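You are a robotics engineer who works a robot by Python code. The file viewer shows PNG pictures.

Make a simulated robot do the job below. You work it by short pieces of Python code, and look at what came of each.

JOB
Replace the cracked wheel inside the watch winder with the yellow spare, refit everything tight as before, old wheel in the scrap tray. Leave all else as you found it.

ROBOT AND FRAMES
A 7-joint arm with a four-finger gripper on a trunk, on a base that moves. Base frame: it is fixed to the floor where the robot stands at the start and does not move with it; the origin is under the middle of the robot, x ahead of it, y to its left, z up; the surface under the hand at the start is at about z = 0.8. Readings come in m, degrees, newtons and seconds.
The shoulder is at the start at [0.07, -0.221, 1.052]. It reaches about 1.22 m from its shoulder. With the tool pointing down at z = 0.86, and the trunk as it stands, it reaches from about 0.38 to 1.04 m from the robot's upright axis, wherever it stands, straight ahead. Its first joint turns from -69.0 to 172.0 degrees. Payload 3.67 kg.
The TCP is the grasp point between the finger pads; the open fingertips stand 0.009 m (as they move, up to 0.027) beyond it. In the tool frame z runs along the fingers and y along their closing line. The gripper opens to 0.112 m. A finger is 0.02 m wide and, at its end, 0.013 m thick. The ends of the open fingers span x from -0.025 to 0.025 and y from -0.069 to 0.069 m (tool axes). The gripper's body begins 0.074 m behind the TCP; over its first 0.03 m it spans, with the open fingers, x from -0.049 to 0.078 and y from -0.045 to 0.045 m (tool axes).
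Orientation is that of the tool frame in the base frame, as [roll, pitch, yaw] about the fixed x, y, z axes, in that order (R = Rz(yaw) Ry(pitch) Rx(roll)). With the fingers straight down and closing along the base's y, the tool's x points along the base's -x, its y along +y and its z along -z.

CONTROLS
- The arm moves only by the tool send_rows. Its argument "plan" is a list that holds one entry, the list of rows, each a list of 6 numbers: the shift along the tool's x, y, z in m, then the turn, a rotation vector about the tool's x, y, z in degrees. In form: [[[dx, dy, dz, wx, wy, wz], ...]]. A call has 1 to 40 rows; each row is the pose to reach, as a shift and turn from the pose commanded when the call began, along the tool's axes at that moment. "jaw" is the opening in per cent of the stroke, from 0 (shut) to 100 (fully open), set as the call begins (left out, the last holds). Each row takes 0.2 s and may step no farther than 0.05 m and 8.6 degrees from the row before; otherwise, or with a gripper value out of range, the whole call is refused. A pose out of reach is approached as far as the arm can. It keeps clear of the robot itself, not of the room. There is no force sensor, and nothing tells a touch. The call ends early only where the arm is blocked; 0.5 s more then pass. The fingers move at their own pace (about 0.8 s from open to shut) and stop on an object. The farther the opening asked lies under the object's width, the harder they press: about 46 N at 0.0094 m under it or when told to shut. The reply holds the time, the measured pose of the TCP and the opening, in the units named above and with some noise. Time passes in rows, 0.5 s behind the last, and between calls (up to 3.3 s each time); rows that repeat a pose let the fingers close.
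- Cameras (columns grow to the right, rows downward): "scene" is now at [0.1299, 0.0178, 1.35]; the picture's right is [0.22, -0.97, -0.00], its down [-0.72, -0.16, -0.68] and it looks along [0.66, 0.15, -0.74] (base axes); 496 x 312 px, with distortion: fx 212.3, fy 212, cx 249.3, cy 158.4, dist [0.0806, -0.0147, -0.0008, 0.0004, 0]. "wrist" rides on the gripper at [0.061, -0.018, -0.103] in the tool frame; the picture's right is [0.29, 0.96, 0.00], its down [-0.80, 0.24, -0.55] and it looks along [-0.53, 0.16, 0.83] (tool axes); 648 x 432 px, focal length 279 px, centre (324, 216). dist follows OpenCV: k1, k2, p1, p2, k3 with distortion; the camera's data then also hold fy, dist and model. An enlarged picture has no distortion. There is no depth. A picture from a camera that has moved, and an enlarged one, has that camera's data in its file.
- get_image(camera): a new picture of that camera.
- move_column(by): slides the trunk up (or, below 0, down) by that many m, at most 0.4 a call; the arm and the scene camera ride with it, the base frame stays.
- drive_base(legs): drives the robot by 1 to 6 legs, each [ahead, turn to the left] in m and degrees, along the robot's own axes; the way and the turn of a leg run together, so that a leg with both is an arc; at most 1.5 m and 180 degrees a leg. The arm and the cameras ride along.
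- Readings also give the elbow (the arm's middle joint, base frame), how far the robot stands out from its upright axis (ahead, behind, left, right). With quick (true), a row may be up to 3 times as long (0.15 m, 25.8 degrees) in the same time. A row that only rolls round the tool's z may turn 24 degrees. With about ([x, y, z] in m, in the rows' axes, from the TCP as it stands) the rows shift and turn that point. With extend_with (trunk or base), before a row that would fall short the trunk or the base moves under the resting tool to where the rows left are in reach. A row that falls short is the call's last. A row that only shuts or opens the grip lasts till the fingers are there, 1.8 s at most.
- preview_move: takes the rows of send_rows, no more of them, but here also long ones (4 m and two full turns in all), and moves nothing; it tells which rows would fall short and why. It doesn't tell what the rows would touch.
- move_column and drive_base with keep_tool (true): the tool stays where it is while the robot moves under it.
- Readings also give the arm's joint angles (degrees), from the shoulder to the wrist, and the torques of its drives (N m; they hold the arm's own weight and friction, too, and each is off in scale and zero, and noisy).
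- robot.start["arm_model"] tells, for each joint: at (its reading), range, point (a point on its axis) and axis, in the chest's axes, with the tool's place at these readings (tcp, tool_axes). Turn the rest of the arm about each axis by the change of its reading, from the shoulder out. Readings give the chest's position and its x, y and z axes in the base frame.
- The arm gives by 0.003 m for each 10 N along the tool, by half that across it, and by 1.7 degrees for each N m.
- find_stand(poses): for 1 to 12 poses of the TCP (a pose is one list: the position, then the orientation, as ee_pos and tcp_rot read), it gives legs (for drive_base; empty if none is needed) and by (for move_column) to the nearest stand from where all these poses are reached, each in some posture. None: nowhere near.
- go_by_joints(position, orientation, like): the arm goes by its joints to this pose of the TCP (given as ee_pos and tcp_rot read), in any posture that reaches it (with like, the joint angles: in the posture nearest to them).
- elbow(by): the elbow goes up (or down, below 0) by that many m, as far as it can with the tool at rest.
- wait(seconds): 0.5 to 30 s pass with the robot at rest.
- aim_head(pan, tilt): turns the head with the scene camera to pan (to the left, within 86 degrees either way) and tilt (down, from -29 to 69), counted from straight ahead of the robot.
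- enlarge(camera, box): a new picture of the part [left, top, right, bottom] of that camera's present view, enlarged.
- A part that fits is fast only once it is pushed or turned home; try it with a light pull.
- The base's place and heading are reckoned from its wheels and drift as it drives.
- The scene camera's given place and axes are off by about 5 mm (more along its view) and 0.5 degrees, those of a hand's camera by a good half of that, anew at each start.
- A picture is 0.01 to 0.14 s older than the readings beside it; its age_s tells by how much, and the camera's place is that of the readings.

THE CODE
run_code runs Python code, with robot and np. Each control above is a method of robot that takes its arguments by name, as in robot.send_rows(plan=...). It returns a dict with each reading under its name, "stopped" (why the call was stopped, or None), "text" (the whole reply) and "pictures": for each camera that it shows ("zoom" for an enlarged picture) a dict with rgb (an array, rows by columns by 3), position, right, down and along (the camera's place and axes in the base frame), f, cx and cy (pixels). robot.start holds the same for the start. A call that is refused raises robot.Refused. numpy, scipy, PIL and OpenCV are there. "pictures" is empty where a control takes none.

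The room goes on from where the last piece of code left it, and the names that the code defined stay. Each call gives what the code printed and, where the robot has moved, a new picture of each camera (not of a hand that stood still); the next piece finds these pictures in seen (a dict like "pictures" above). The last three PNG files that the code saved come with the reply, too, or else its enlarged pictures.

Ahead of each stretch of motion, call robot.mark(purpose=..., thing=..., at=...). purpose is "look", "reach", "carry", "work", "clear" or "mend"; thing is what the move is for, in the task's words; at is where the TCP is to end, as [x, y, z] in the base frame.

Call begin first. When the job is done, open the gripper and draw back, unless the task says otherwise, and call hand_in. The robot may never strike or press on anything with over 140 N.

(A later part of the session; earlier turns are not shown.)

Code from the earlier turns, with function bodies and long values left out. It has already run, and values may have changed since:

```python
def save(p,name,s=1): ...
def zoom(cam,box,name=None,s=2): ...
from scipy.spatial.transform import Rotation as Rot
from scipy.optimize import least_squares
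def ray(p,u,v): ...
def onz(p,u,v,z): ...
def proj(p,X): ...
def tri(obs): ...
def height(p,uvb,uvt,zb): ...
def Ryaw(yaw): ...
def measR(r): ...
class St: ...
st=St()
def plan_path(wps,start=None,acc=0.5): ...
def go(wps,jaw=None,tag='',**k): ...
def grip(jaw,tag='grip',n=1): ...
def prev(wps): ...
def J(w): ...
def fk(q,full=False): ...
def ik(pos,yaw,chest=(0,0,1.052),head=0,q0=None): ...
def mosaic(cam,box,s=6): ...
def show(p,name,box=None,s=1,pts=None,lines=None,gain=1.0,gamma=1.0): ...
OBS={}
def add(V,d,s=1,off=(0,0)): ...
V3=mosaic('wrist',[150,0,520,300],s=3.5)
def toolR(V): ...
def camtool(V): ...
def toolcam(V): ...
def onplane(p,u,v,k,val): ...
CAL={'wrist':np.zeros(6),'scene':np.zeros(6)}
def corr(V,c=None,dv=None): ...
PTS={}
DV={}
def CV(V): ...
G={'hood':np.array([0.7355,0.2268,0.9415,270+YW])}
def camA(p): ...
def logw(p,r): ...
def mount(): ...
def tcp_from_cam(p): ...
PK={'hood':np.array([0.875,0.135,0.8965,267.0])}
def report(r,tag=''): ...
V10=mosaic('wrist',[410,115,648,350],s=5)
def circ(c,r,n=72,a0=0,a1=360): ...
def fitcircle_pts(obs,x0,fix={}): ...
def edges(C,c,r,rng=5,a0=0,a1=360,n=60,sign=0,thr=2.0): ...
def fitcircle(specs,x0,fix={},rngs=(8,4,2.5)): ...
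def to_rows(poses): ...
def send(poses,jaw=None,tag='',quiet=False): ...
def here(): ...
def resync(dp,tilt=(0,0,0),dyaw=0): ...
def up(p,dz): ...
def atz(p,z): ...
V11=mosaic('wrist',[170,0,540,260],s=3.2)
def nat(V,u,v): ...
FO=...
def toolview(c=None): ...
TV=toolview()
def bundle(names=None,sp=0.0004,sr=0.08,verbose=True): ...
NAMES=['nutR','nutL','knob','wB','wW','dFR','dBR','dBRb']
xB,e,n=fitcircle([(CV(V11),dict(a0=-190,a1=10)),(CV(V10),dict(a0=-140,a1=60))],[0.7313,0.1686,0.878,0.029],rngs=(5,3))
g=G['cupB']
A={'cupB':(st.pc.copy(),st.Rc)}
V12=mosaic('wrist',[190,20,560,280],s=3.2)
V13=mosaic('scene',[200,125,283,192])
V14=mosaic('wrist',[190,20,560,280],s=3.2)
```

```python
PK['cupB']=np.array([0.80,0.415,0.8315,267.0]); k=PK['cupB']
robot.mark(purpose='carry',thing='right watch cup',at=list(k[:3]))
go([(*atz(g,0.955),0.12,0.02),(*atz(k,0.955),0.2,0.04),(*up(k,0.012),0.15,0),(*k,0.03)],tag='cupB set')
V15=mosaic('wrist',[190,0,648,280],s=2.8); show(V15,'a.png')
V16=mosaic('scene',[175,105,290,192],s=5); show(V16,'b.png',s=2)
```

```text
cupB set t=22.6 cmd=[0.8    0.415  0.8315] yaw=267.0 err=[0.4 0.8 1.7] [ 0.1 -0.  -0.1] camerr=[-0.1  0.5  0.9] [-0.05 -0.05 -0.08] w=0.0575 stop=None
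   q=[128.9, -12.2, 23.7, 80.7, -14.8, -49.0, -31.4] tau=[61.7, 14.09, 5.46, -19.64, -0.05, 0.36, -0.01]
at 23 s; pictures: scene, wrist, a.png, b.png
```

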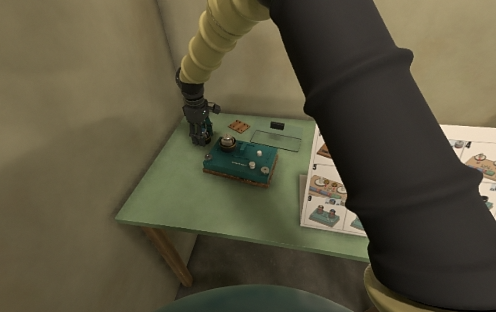

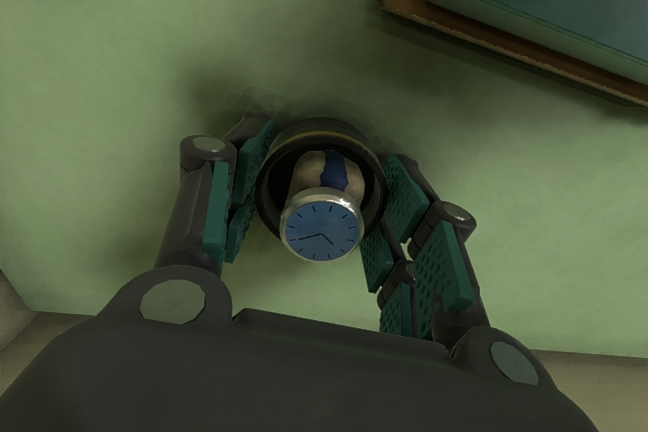

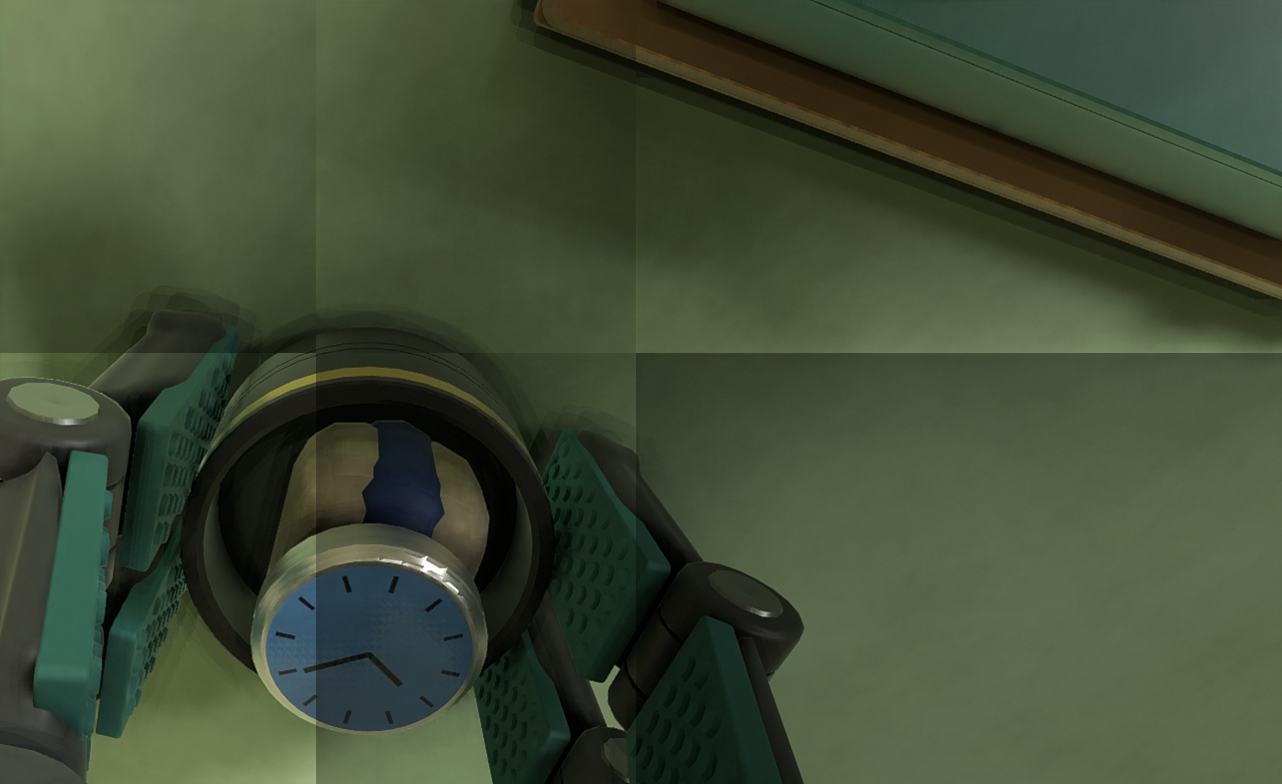

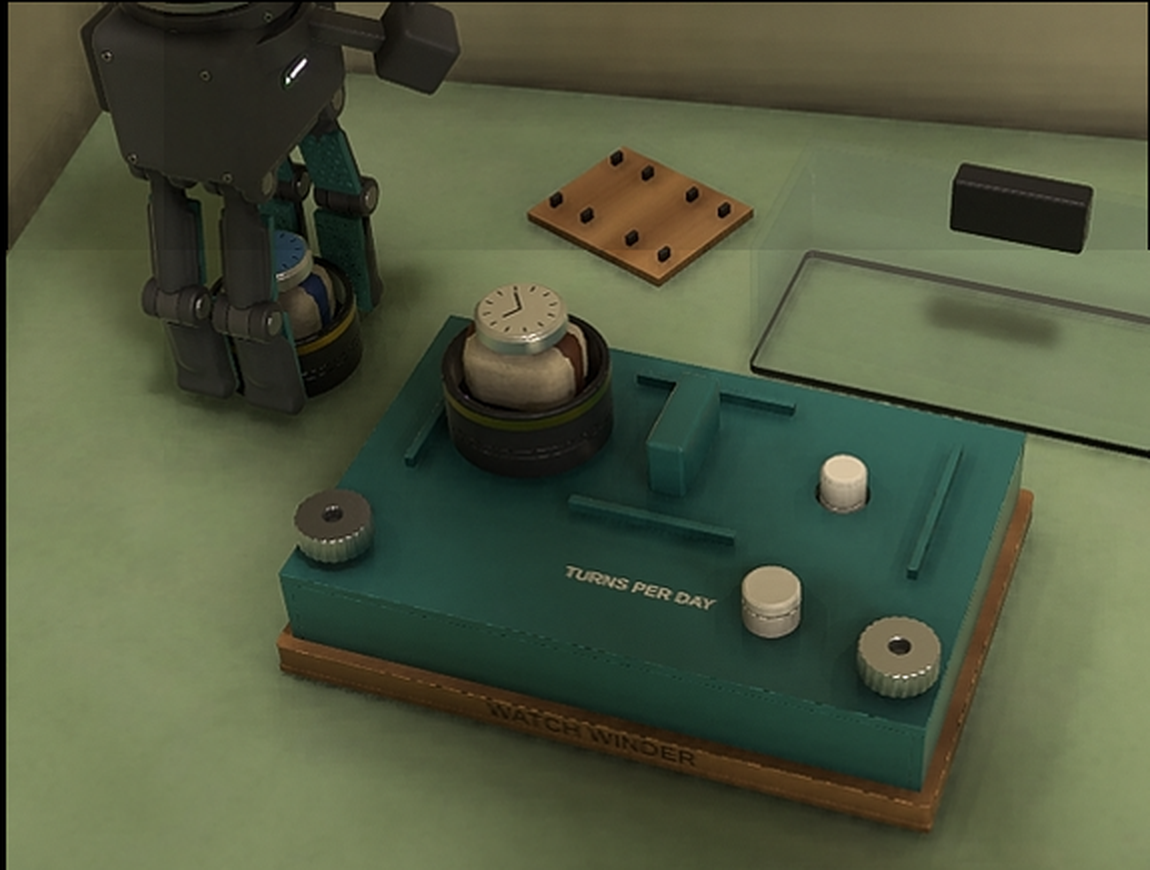

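```python
robot.mark(purpose='clear',thing='right watch cup',at=list(atz(k,0.92)[:3]))
grip(J(0.073),'cupB release')
G['cupW']=np.array([0.7368,0.2838,0.880,267.0]); g=G['cupW']
robot.mark(purpose='reach',thing='left watch cup',at=list(g[:3]))
go([(*atz(k,0.945),0.15,0.03),(*atz(g,0.945),0.18,0.015),(*g,0.08)],tag='cupW down')
V17=mosaic('wrist',[190,0,600,280],s=3.2); show(V17,'a.png',lines=[proj(CV(V17),circ([0.7364,0.2836,0.8775],0.029))])
```

```text
cupB release t=23.1 cmd=[0.8    0.415  0.8315] yaw=267.0 err=[0.7 0.7 1.5] [ 0.1  0.1 -0.1] camerr=[0.2 0.4 0.7] [-0.02 -0.02 -0.08] w=0.073 stop=None
   q=[128.8, -12.1, 23.7, 80.6, -14.8, -48.9, -31.4] tau=[61.42, 13.77, 5.45, -19.24, -0.02, 0.18, 0.04]
cupW down t=26.2 cmd=[0.7368 0.2838 0.88  ] yaw=267.0 err=[-0.4  0.1  0.8] [ 0.1  0.1 -0.1] camerr=[-0.6  0.   1.1] [-0.01 -0.02 -0.08] w=0.073 stop=None
   q=[142.6, -4.5, 23.0, 103.8, -16.1, -40.9, -32.2] tau=[51.04, 9.85, 4.85, -17.64, 0.07, 0.15, 0.04]
at 26 s; pictures: scene, wrist, a.png
```

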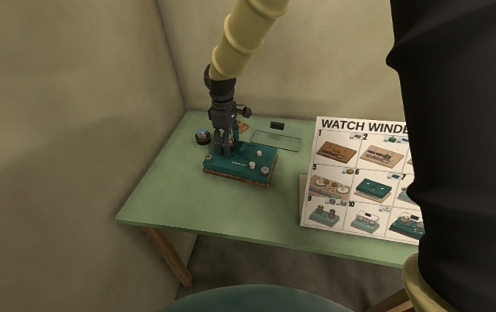

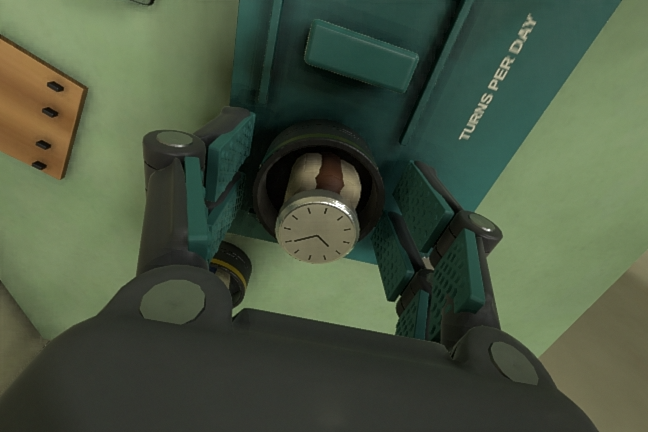

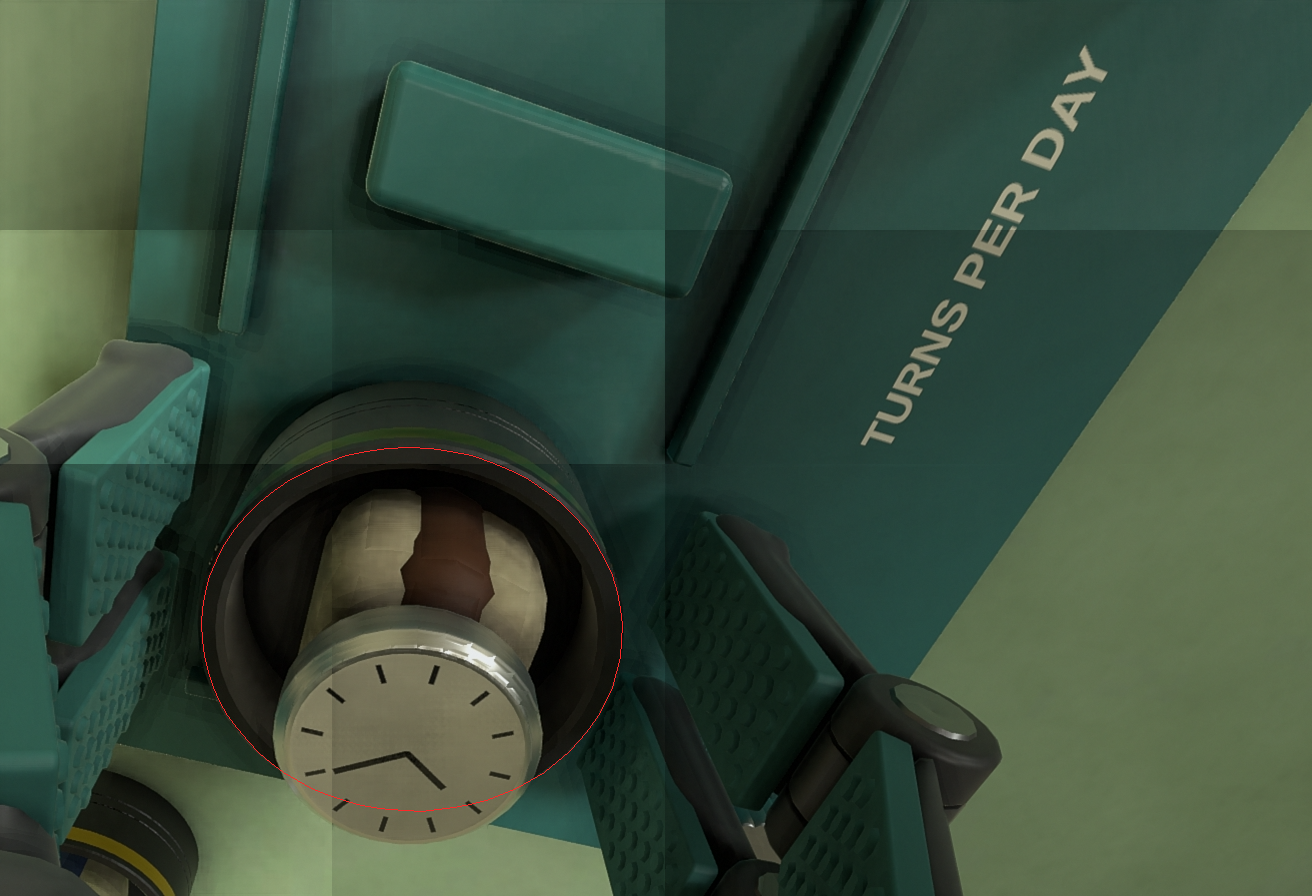

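```python
grip(0,'cupW grip'); A['cupW']=(st.pc.copy(),st.Rc)
V18=mosaic('wrist',[190,0,600,280],s=3.2)
PK['cupW']=np.array([0.69,0.425,0.8315,267.0]); k=PK['cupW']
robot.mark(purpose='carry',thing='left watch cup',at=list(k[:3]))
go([(*up(g,0.014),0.025,0),(*atz(g,0.925),0.1,0.015),(*atz(k,0.925),0.18,0.025),(*up(k,0.012),0.12,0),(*k,0.03)],tag='cupW set')
V19=mosaic('wrist',[190,0,648,280],s=2.8); show(V19,'a.png')
V20=mosaic('scene',[165,105,290,192],s=5); show(V20,'b.png',s=2)
```

```text
cupW grip t=27.2 cmd=[0.7368 0.2838 0.88  ] yaw=267.0 err=[-0.1  0.1  0.8] [0.2 0.1 0. ] camerr=[-0.3 -0.   1. ] [ 0.07  0.   -0.07] w=0.0571 stop=None
   q=[142.6, -4.4, 23.0, 103.8, -16.1, -40.9, -32.2] tau=[50.5, 9.79, 4.76, -17.29, -0.02, 0.17, -0.04]
cupW set t=30.5 cmd=[0.69   0.425  0.8315] yaw=267.0 err=[1.1 2.4 1.2] [ 0.1 -0.  -0.1] camerr=[-0.3  1.6  1. ] [ 0.18 -0.05 -0.08] w=0.0571 stop=None
   q=[135.0, -14.6, 29.5, 92.3, -16.5, -43.0, -22.4] tau=[53.71, 19.06, 5.59, -19.1, -0.04, 0.13, -0.06]
at 30 s; pictures: scene, wrist, a.png, b.png
```

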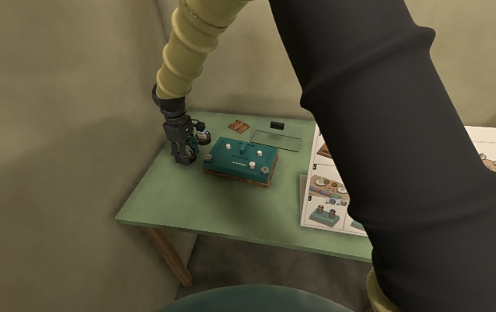

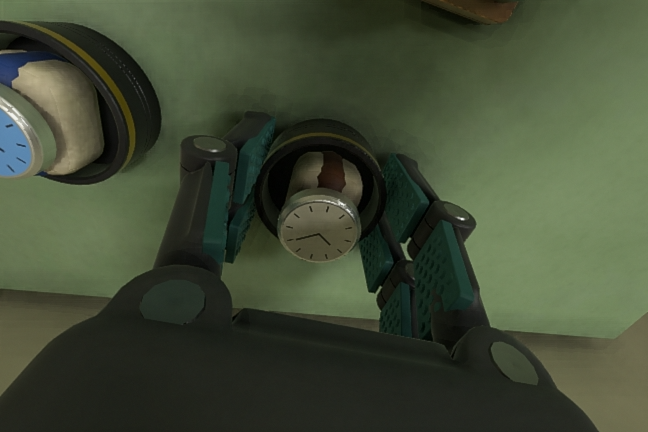

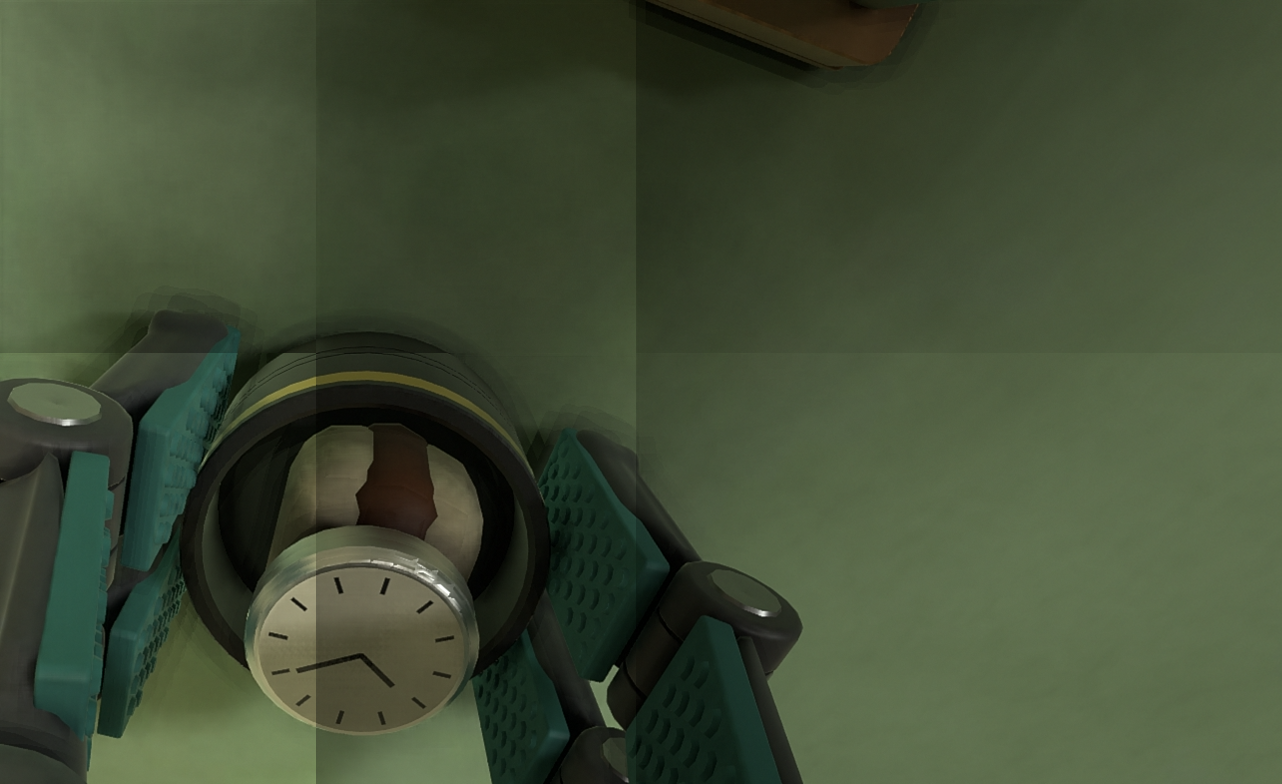

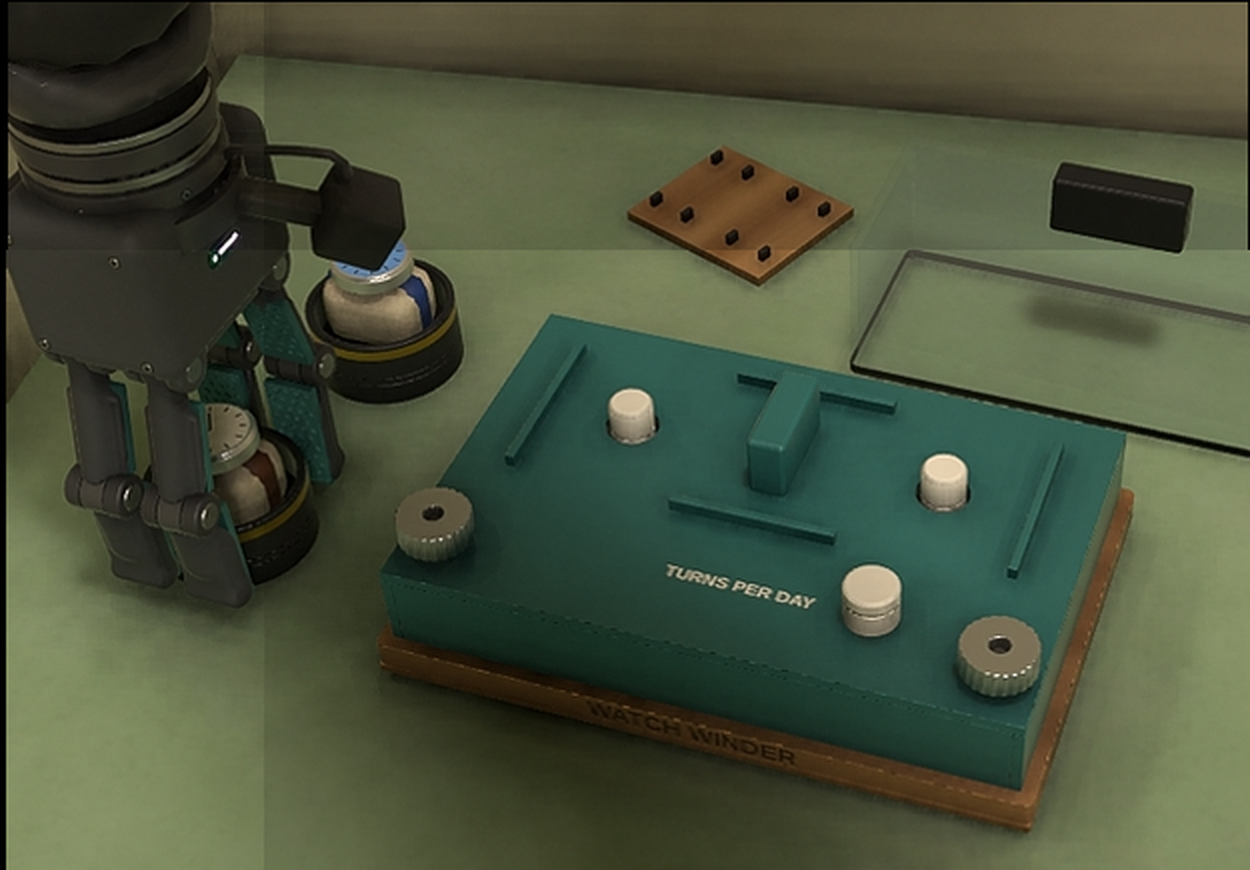

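```python
robot.mark(purpose='clear',thing='left watch cup',at=list(atz(k,0.9)[:3]))
grip(J(0.071),'cupW release')
G['knob']=np.array([0.6675,0.1762,0.877,267.0]); g=G['knob']
robot.mark(purpose='reach',thing='knob',at=list(g[:3]))
P=plan_path([(*atz(k,0.925),0.15,0.03),(*atz(g,0.925),0.2,0.015),(*atz(g,0.897),0.08)])
i=int(np.argmax(P[:,2]>0.90)); print(i,P[i],len(P))
send(P[:i+1],tag='rise',quiet=True)
send(P[i+1:],jaw=J(0.031),tag='over knob')
V21=mosaic('wrist',[170,0,580,280],s=3.2); show(V21,'a.png',lines=[proj(CV(V21),circ(PTS['knob'],0.009))])
```

```text
cupW release t=31.0 cmd=[0.69   0.425  0.8315] yaw=267.0 err=[-0.2  1.8  1.3] [ 0.2 -0.  -0.1] camerr=[-1.   1.3  0.2] [ 0.05 -0.01 -0.05] w=0.0708 stop=None
   q=[135.0, -14.6, 29.5, 92.4, -16.5, -42.9, -22.4] tau=[53.61, 19.06, 5.45, -18.17, -0.02, 0.16, -0.01]
3 [  0.6883   0.4063   0.9237 267.    ] 12
over knob t=34.2 cmd=[0.6675 0.1762 0.897 ] yaw=267.0 err=[1.8 1.1 0.4] [0.2 0.1 0. ] camerr=[0.6 0.9 1.2] [ 0.18 -0.03 -0.  ] w=0.0309 stop=None
   q=[151.6, 2.8, 21.8, 121.1, -22.2, -34.9, -28.8] tau=[41.34, 2.39, 5.07, -15.65, -0.03, 0.31, 0.06]
at 34 s; pictures: scene, wrist, a.png
```

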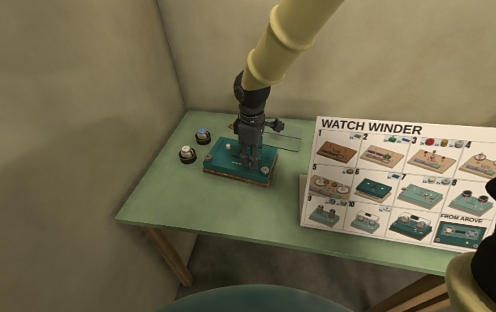

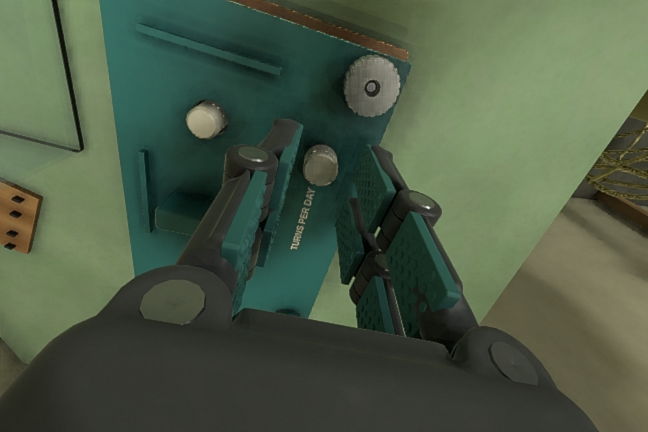

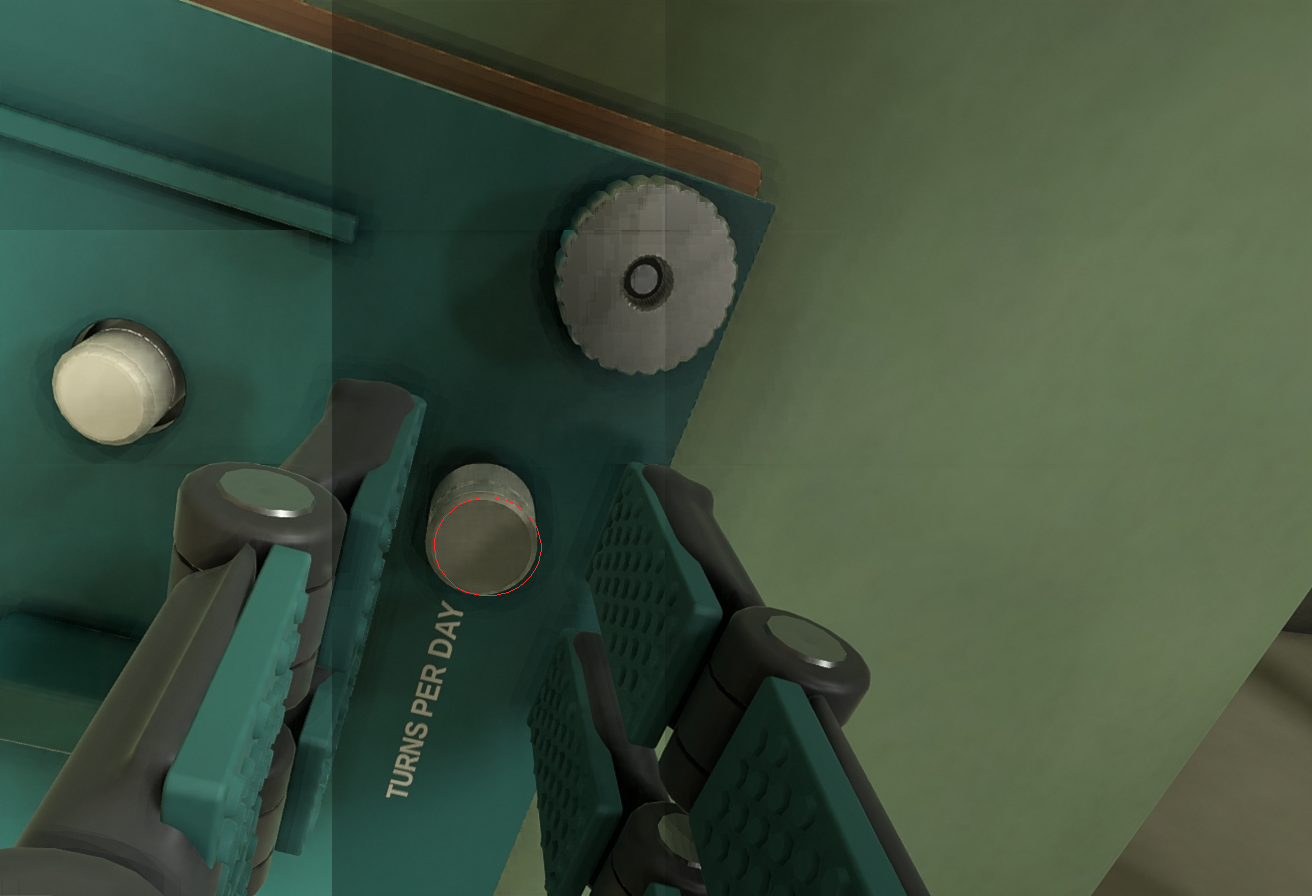

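```python
def tcpV(V):
    pc,Rc=tcp_from_cam(V); 
    d=DV.get(V['id'])
    if d is not None: pc=V['position']+d[:3]+Rot.from_rotvec(d[3:]).apply(pc-V['position']); Rc=Rot.from_rotvec(d[3:])*Rc
    return pc,Rc
add(V21,dict(knob=(483.5,544),nutR=(648,282),dFR=(775,206),txT=(387,792),hubB=(103,393)))
add(V12,dict(nutR=(1012,425),dFR=(1113,337),dBR=(167,9)));add(V14,dict(nutR=(971.5,394.5),dFR=(1068,315),dBR=(197,13)))
add(V20,dict(nutR=(1000,645),nutL=(433,512),knob=(872,584),dBR=(1126,435),dBL=(552,315),dFL=(382,574),hubB=(944,467),hubW=(630,402)),s=2)
NAMES=['nutR','nutL','knob','wB','wW','dFR','dBR','dBRb','hubB']
bundle(NAMES)
pc,Rc=tcpV(V21); print('tcp',pc,'err',(pc-st.p)*1000,'knob-tcp',(PTS['knob']-pc)*1000)
for V in (V12,V14): print(tcpV(V)[0],(tcpV(V)[0]-V['cmd'][:3])*1000)
```

```text
wrist [ 1.8029 -0.3914  0.6811] [-0.0171 -0.0666 -0.2932] sd [0.3229 0.5182 0.9677] [0.1238 0.1166 0.1119]
scene [ 1.8012  0.7223 -4.6152] [ 0.1297 -0.3024 -0.1013] fingers [ 0.3483 26.2613 22.5968]
dv {0: [0.1, -0.1, -0.2], 1: [0.1, -0.1, 0.0], 3: [-0.5, -0.1, 0.1], 6: [0.1, -0.3, -0.1], 8: [0.2, 0.3, 0.0], 9: [0.0, -0.0, 0.0], 10: [-0.2, -0.4, -0.2], 11: [0.4, -0.0, 0.2], 12: [-0.1, 0.1, 1.0], 14: [1.0, 0.1, -0.7], 20: [-0.1, 0.1, -0.1], 21: [-1.1, 0.5, 0.1]}
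nutR [0.6535 0.1309 0.8614] [1.7, 0.3, 0.5, 0.3, 0.6, 0.3, 0.7, 1.1, 0.6, 0.9, 1.0]
nutL [0.6624 0.3263 0.861 ] [0.2, 0.2, 0.1, 0.7]
knob [0.6675 0.1756 0.8624] [1.0, 1.1, 2.0, 2.7, 0.2, 1.1, 0.8, 2.5, 0.5]
wB [0.7309 0.1674 0.9007] [0.4, 0.0, 1.1, 1.5, 0.5, 1.1, 0.4, 0.8]
wW [0.7365 0.2831 0.9003] [0.9, 0.4, 0.4, 1.5, 0.5]
dFR [0.6352 0.1181 0.8459] [1.0, 0.3, 0.8, 0.6, 1.1, 2.1, 0.6, 0.3]
dBR [0.7779 0.1114 0.8466] [2.3, 0.9, 0.8, 0.3, 1.2, 1.3, 0.3, 0.5]
dBRb [0.7783 0.1116 0.8158] [0.1, 0.1]
hubB [0.7308 0.1669 0.859 ] [0.1, 0.6]
tcp [0.6669 0.1777 0.8983] err [-0.6086  1.4555  1.3278] knob-tcp [  0.6009  -2.0162 -35.9733]
[0.7315 0.169  0.88  ] [-0.3192  0.1571 -0.0193]
[0.7321 0.1689 0.8938] [ 0.2885  0.1373 -0.1744]
at 34 s; pictures: none, as the robot has not moved
```

```python
G['knob']=np.array([0.6678,0.1748,0.8765,267.0]); g=G['knob']
go([(*g,0.05)],tag='knob down')
grip(0,'knob grip'); A['knob']=(st.pc.copy(),st.Rc)
V22=mosaic('wrist',[170,0,480,280],s=4); show(V22,'a.png')
robot.mark(purpose='work',thing='knob',at=list(up(g,0.02)[:3]))
go([(*up(g,0.02),0.025)],tag='knob pull')
V23=mosaic('wrist',[170,0,480,280],s=4); show(V23,'b.png')
V24=mosaic('scene',[200,125,283,192]); show(V24,'c.png',s=2)
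```

```text
knob down t=35.0 cmd=[0.6678 0.1748 0.8765] yaw=267.0 err=[0.8 1.6 1.5] [0.2 0.1 0. ] camerr=[-0.   0.8  1.8] [ 0.19  0.04 -0.01] w=0.0309 stop=None
   q=[149.9, 2.0, 21.1, 121.5, -22.7, -32.7, -28.6] tau=[43.15, 2.82, 4.98, -14.94, -0.13, 0.31, 0.08]
knob grip t=35.8 cmd=[0.6678 0.1748 0.8765] yaw=267.0 err=[0.9 1.8 1.5] [0.2 0.1 0. ] camerr=[0.2 1.1 1.8] [0.22 0.01 0.01] w=0.0153 stop=None
   q=[149.9, 2.1, 21.1, 121.5, -22.7, -32.6, -28.6] tau=[41.61, 3.93, 4.77, -14.78, -0.04, -0.02, -0.05]
knob pull t=37.2 cmd=[0.6678 0.1748 0.8965] yaw=267.0 err=[1.1 0.4 1.7] [0.3 0.1 0. ] camerr=[1.3 0.9 0.6] [0.19 0.03 0.03] w=0.0153 stop=None
   q=[151.6, 3.0, 21.7, 121.2, -22.2, -34.9, -29.0] tau=[40.31, 2.48, 5.75, -16.1, -0.04, 0.31, 0.04]
at 37 s; pictures: scene, wrist, a.png, b.png, c.png
```

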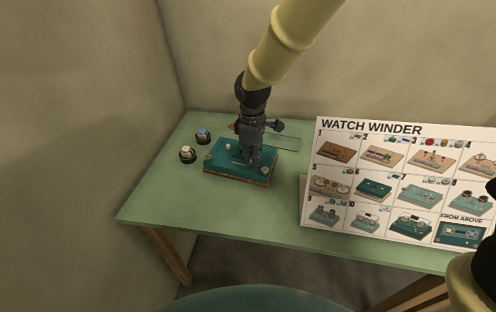

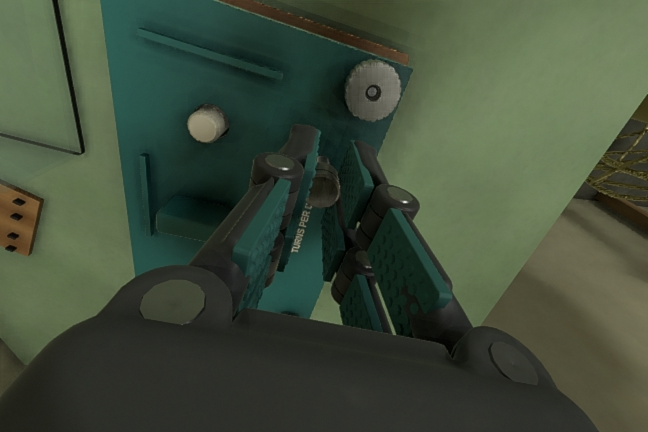

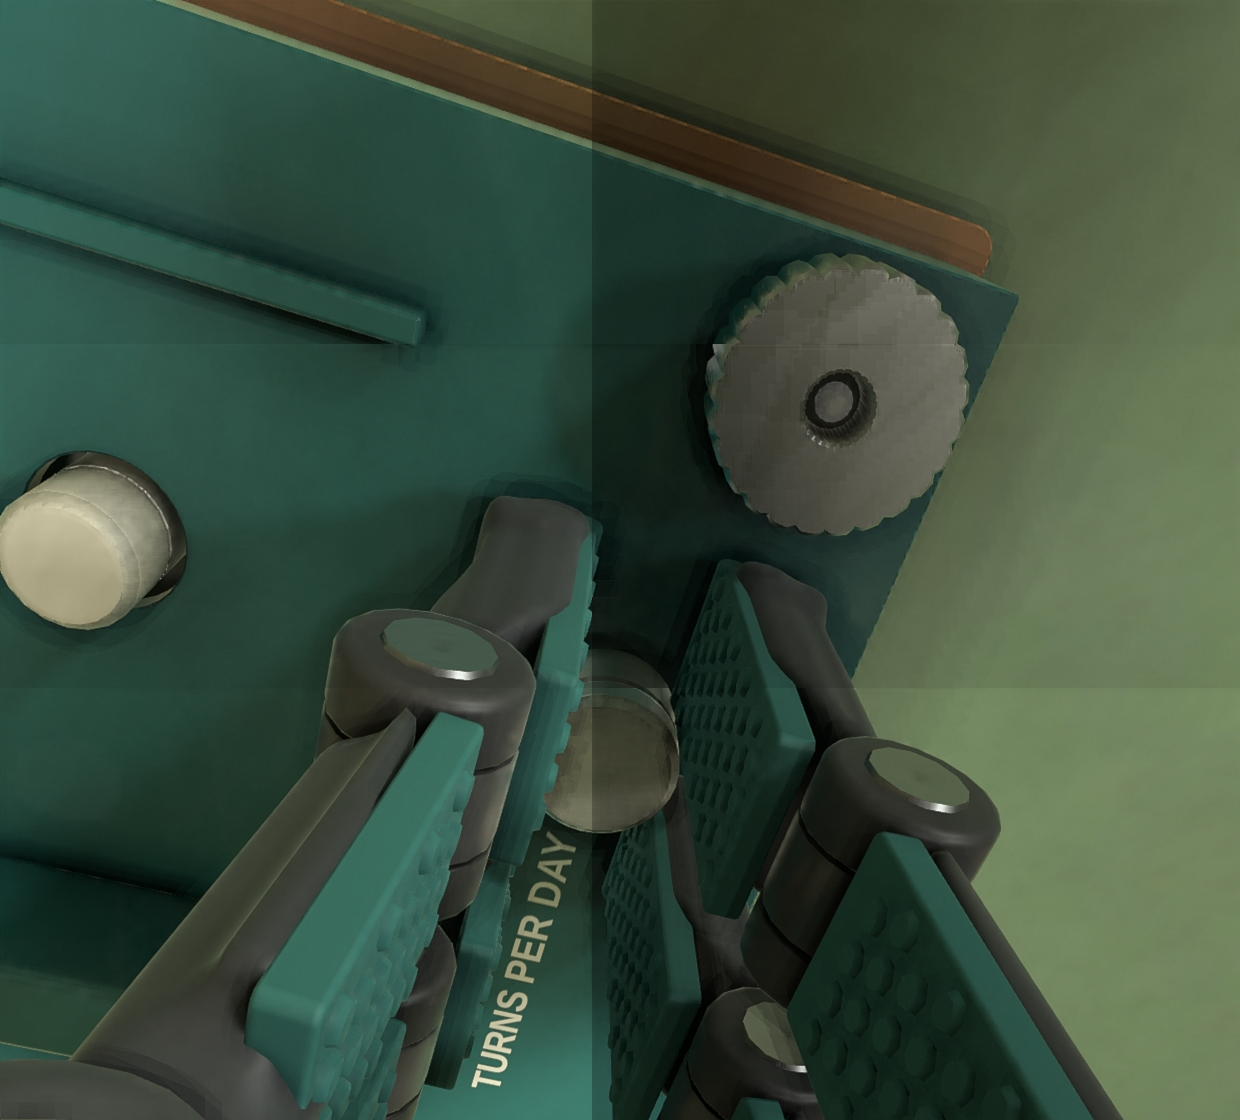

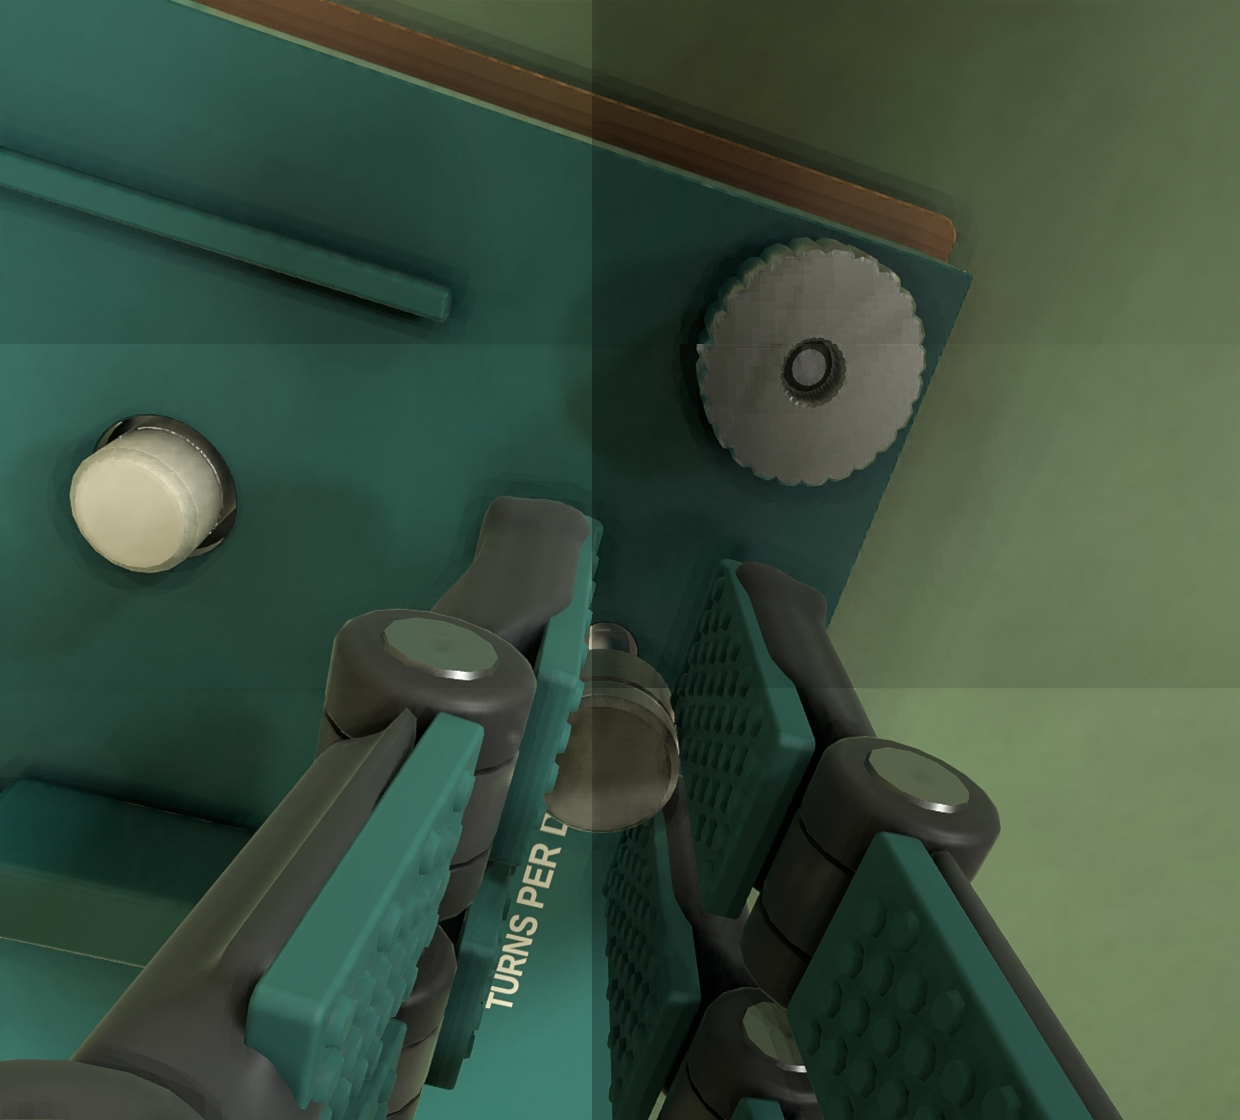

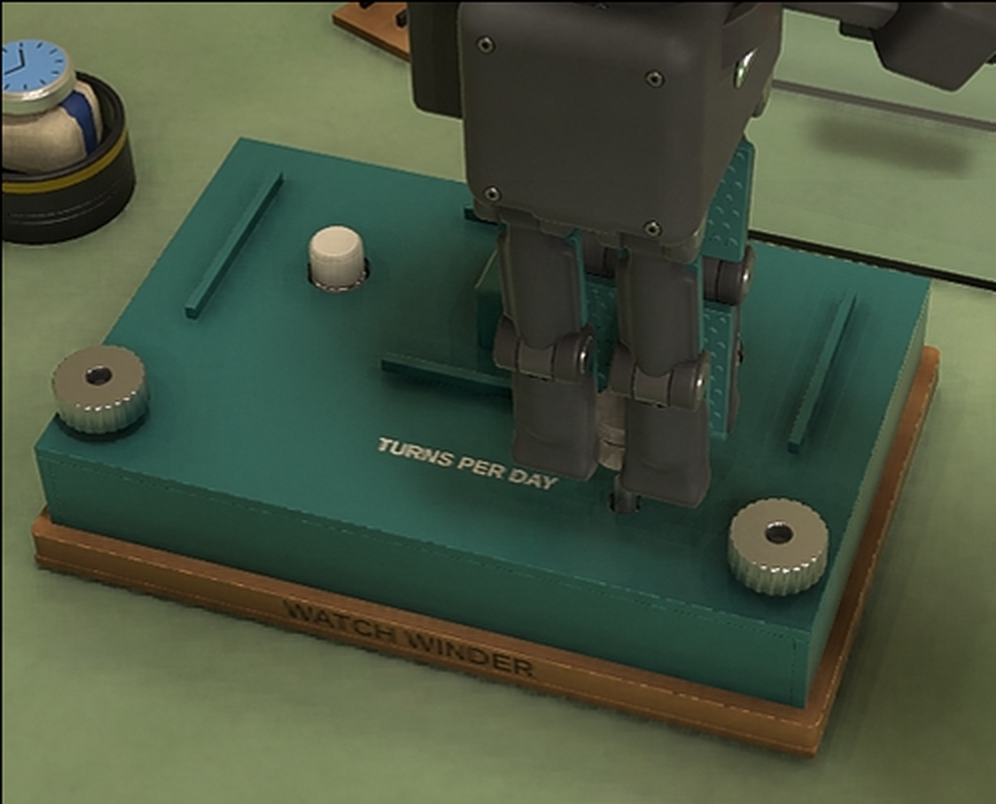

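```python
C=CV(V21)
xk,e=fitcircle_pts([(C,[(426,541),(483,596),(539,541),(444,581),(525,580)])],[0.6675,0.1756,0.8615,0.0095],fix={2:0.8615}); print(xk,e)
xb,e=fitcircle_pts([(C,[(484,463),(450,474),(520,478)])],[xk[0],xk[1],0.848,xk[3]],fix={0:xk[0],1:xk[1],3:xk[3]}); print(xb,e)
C=CV(V20); print(fitcircle_pts([(C,np.array([(872,636),(852,629),(890,631)])/2)],[0.6675,0.1756,0.848,xk[3]],fix={0:0.6675,1:0.1756,3:xk[3]}))
for n,uv,z in [('nutR',(778,533),0.8614),('nutL',(99,375),0.861),('dFL',(36,447),0.846),('dBL',(241,138),0.8463),('dBR',(930,280),0.8466)]: print(n,onz(CV(V24),uv[0]/2,uv[1]/2,z))
for n,uv,z in [('nutR',(774,540),0.8614),('nutL',(97,377),0.861),('dFL',(34,447),0.846),('dBL',(240,140),0.8463),('dBR',(931,285),0.8466)]: print(n,onz(CV(V13),uv[0]/2,uv[1]/2,z))
```

```text
[0.6671 0.1767 0.8615 0.0096] 0.40989722248784033
[0.6671 0.1767 0.8479 0.0096] 0.529624054052708
(array([0.6675, 0.1756, 0.8488, 0.0096]), 0.2521186584229746)
nutR [0.6552 0.1303 0.8614]
nutL [0.6627 0.3254 0.861 ]
dFL [0.645 0.339 0.846]
dBL [0.7876 0.3334 0.8463]
dBR [0.7795 0.1114 0.8466]
nutR [0.653  0.131  0.8614]
nutL [0.6623 0.326  0.861 ]
dFL [0.6453 0.3399 0.846 ]
dBL [0.7871 0.3337 0.8463]
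dBR [0.778  0.1109 0.8466]
at 37 s; pictures: none, as the robot has not moved
```

```python
dp=np.array([0.2,0.9,0.9]); resync(dp,(0.13,0,0))
for D in (G,PK):
    for n in D:
        if n!='hood': D[n][:3]+=dp/1000
PK['knob']=np.array([0.595,0.43,0.8292,267.0]); k=PK['knob']
robot.mark(purpose='carry',thing='knob',at=list(k[:3]))
go([(*atz(here(),0.915),0.1,0.012),(*atz(k,0.915),0.22,0.04),(*up(k,0.012),0.12,0),(*k,0.03)],tag='knob set')
V25=mosaic('wrist',[170,0,480,280],s=4); show(V25,'a.png')
V26=mosaic('scene',[140,120,290,200],s=4.5); show(V26,'b.png',s=2)
```

```text
knob set t=40.1 cmd=[0.595  0.43   0.8292] yaw=267.0 err=[1.1 1.5 0. ] [0.2 0.1 0. ] camerr=[ 1.1  2.1 -0.6] [ 0.17  0.06 -0.01] w=0.0153 stop=None
   q=[138.1, -15.5, 36.5, 100.5, -22.1, -39.1, -10.9] tau=[47.31, 21.17, 5.85, -16.49, -0.1, 0.32, 0.02]
at 40 s; pictures: scene, wrist, a.png, b.png
```

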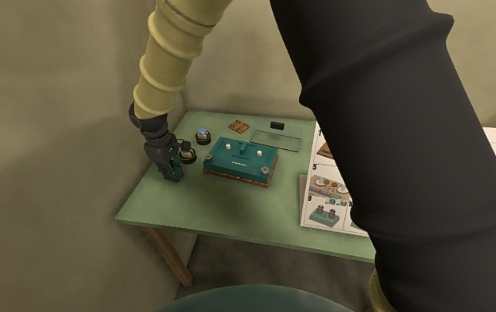

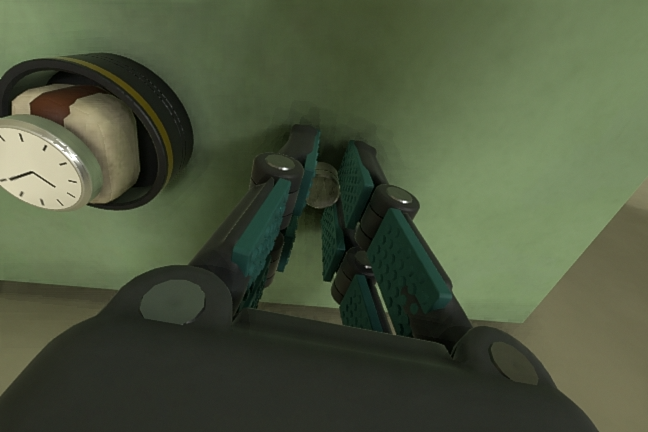

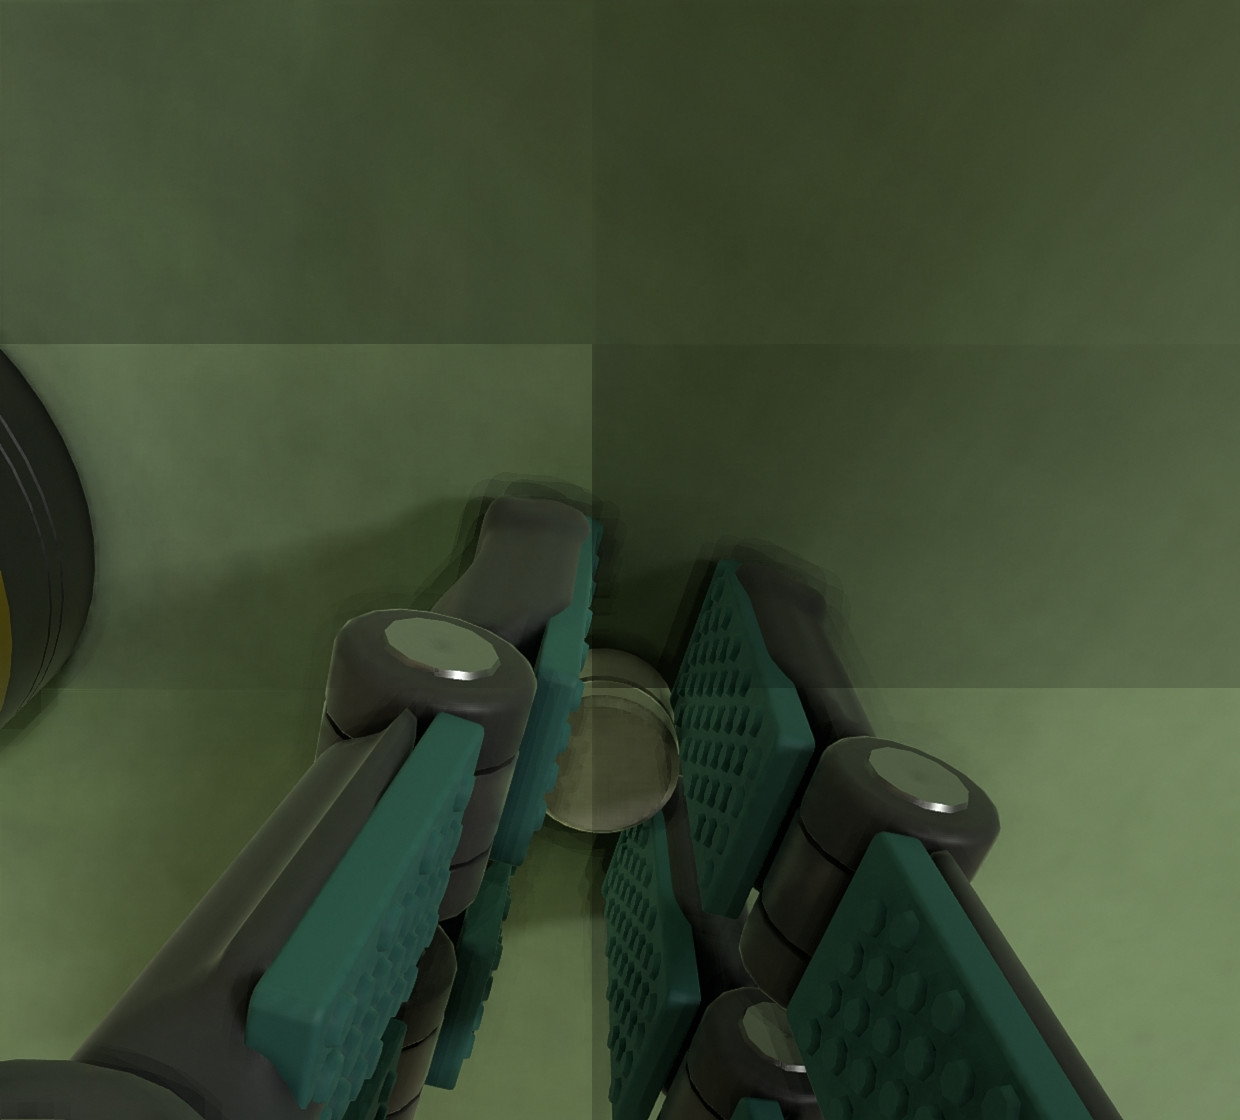

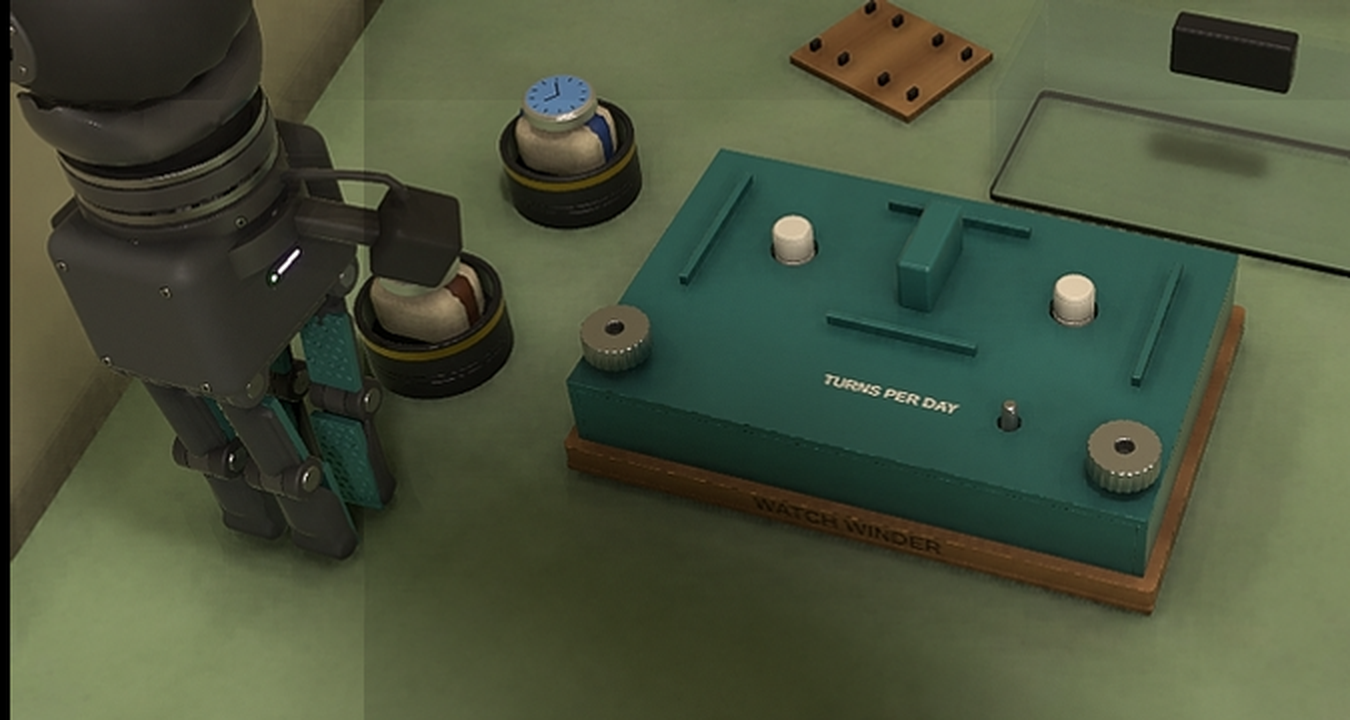

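```python
C=CV(V26)
print('nutL',onz(C,614/2,327/2,0.861),'nutR',onz(C,1124/2,446/2,0.8614),'rib',onz(C,685/2,278/2,0.85),onz(C,1136/2,380/2,0.85))
G['nutL']=np.array([0.6625,0.3250,0.8775,85.0]); g=G['nutL']
w=[(*atz(k,0.86),0.1,0.0),(k[0]+0.01,k[1]-0.015,0.915,225,0.15,0.02),(g[0],g[1],0.915,100,0.15,0.012),(*atz(g,0.897),0.08)]
P=plan_path(w); print(len(P))
print(robot.preview_move(plan=[to_rows(P)])['text'])
print(robot.preview_move(plan=[to_rows(np.r_[P[2::3],[g],[g+[0,0,0,a] for a in range(40,321,40)]])])['text'])
```

```text
nutL [0.6626 0.3259 0.861 ] nutR [0.6551 0.1304 0.8614] rib [0.7053 0.3163 0.85  ] [0.6984 0.1351 0.85  ]
26
every row is in reach
every row is in reach
at 40 s; pictures: scene, wrist
```

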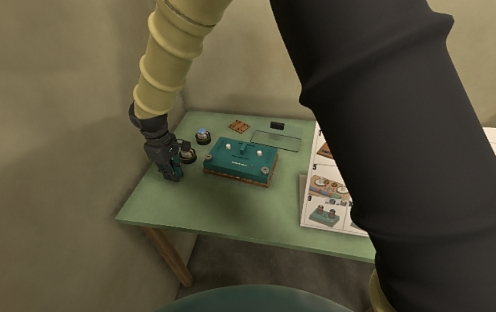

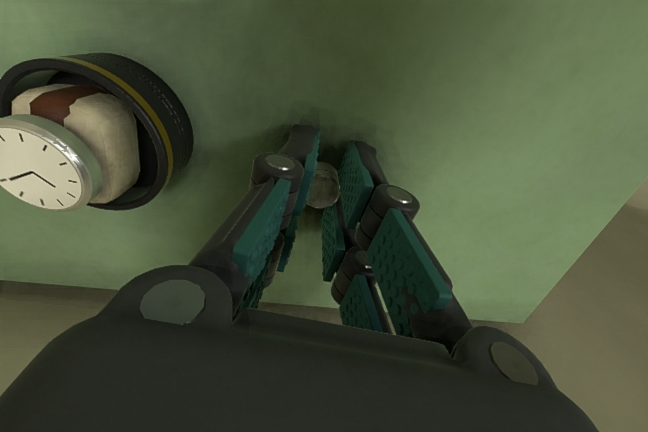

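```python
robot.mark(purpose='clear',thing='knob',at=list(atz(k,0.86)[:3]))
grip(J(0.038),'knob release')
V27=mosaic('wrist',[250,100,412,220],s=4)
robot.mark(purpose='reach',thing='left nut',at=list(g[:3]))
go(w,tag='over nutL')
V28=mosaic('wrist',[100,60,560,300],s=3); show(V28,'a.png',pts=[proj(CV(V28),[0.6626,0.3259,0.861])])
show(V27,'b.png')
```

```text
knob release t=40.6 cmd=[0.595  0.43   0.8292] yaw=267.0 err=[ 1.4  1.  -0.4] [0.2 0.1 0. ] camerr=[ 1.1  0.4 -0.9] [0.12 0.1  0.  ] w=0.0381 stop=None
   q=[138.1, -15.5, 36.5, 100.5, -22.1, -39.0, -10.9] tau=[47.54, 21.87, 5.93, -17.05, -0.04, 0.2, -0.04]
over nutL t=46.4 cmd=[0.6625 0.325  0.897 ] yaw=85.0 err=[0.4 1.6 0. ] [-0.2  0.1 -0.1] camerr=[ 0.6 -0.8  0.6] [-0.3   0.05  0.03] w=0.0381 stop=None
   q=[149.1, -13.7, 24.1, 107.0, -2.3, -39.9, 145.6] tau=[44.95, 19.45, 2.78, -17.69, -0.05, 0.28, -0.05]
at 46 s; pictures: scene, wrist, a.png, b.png
```

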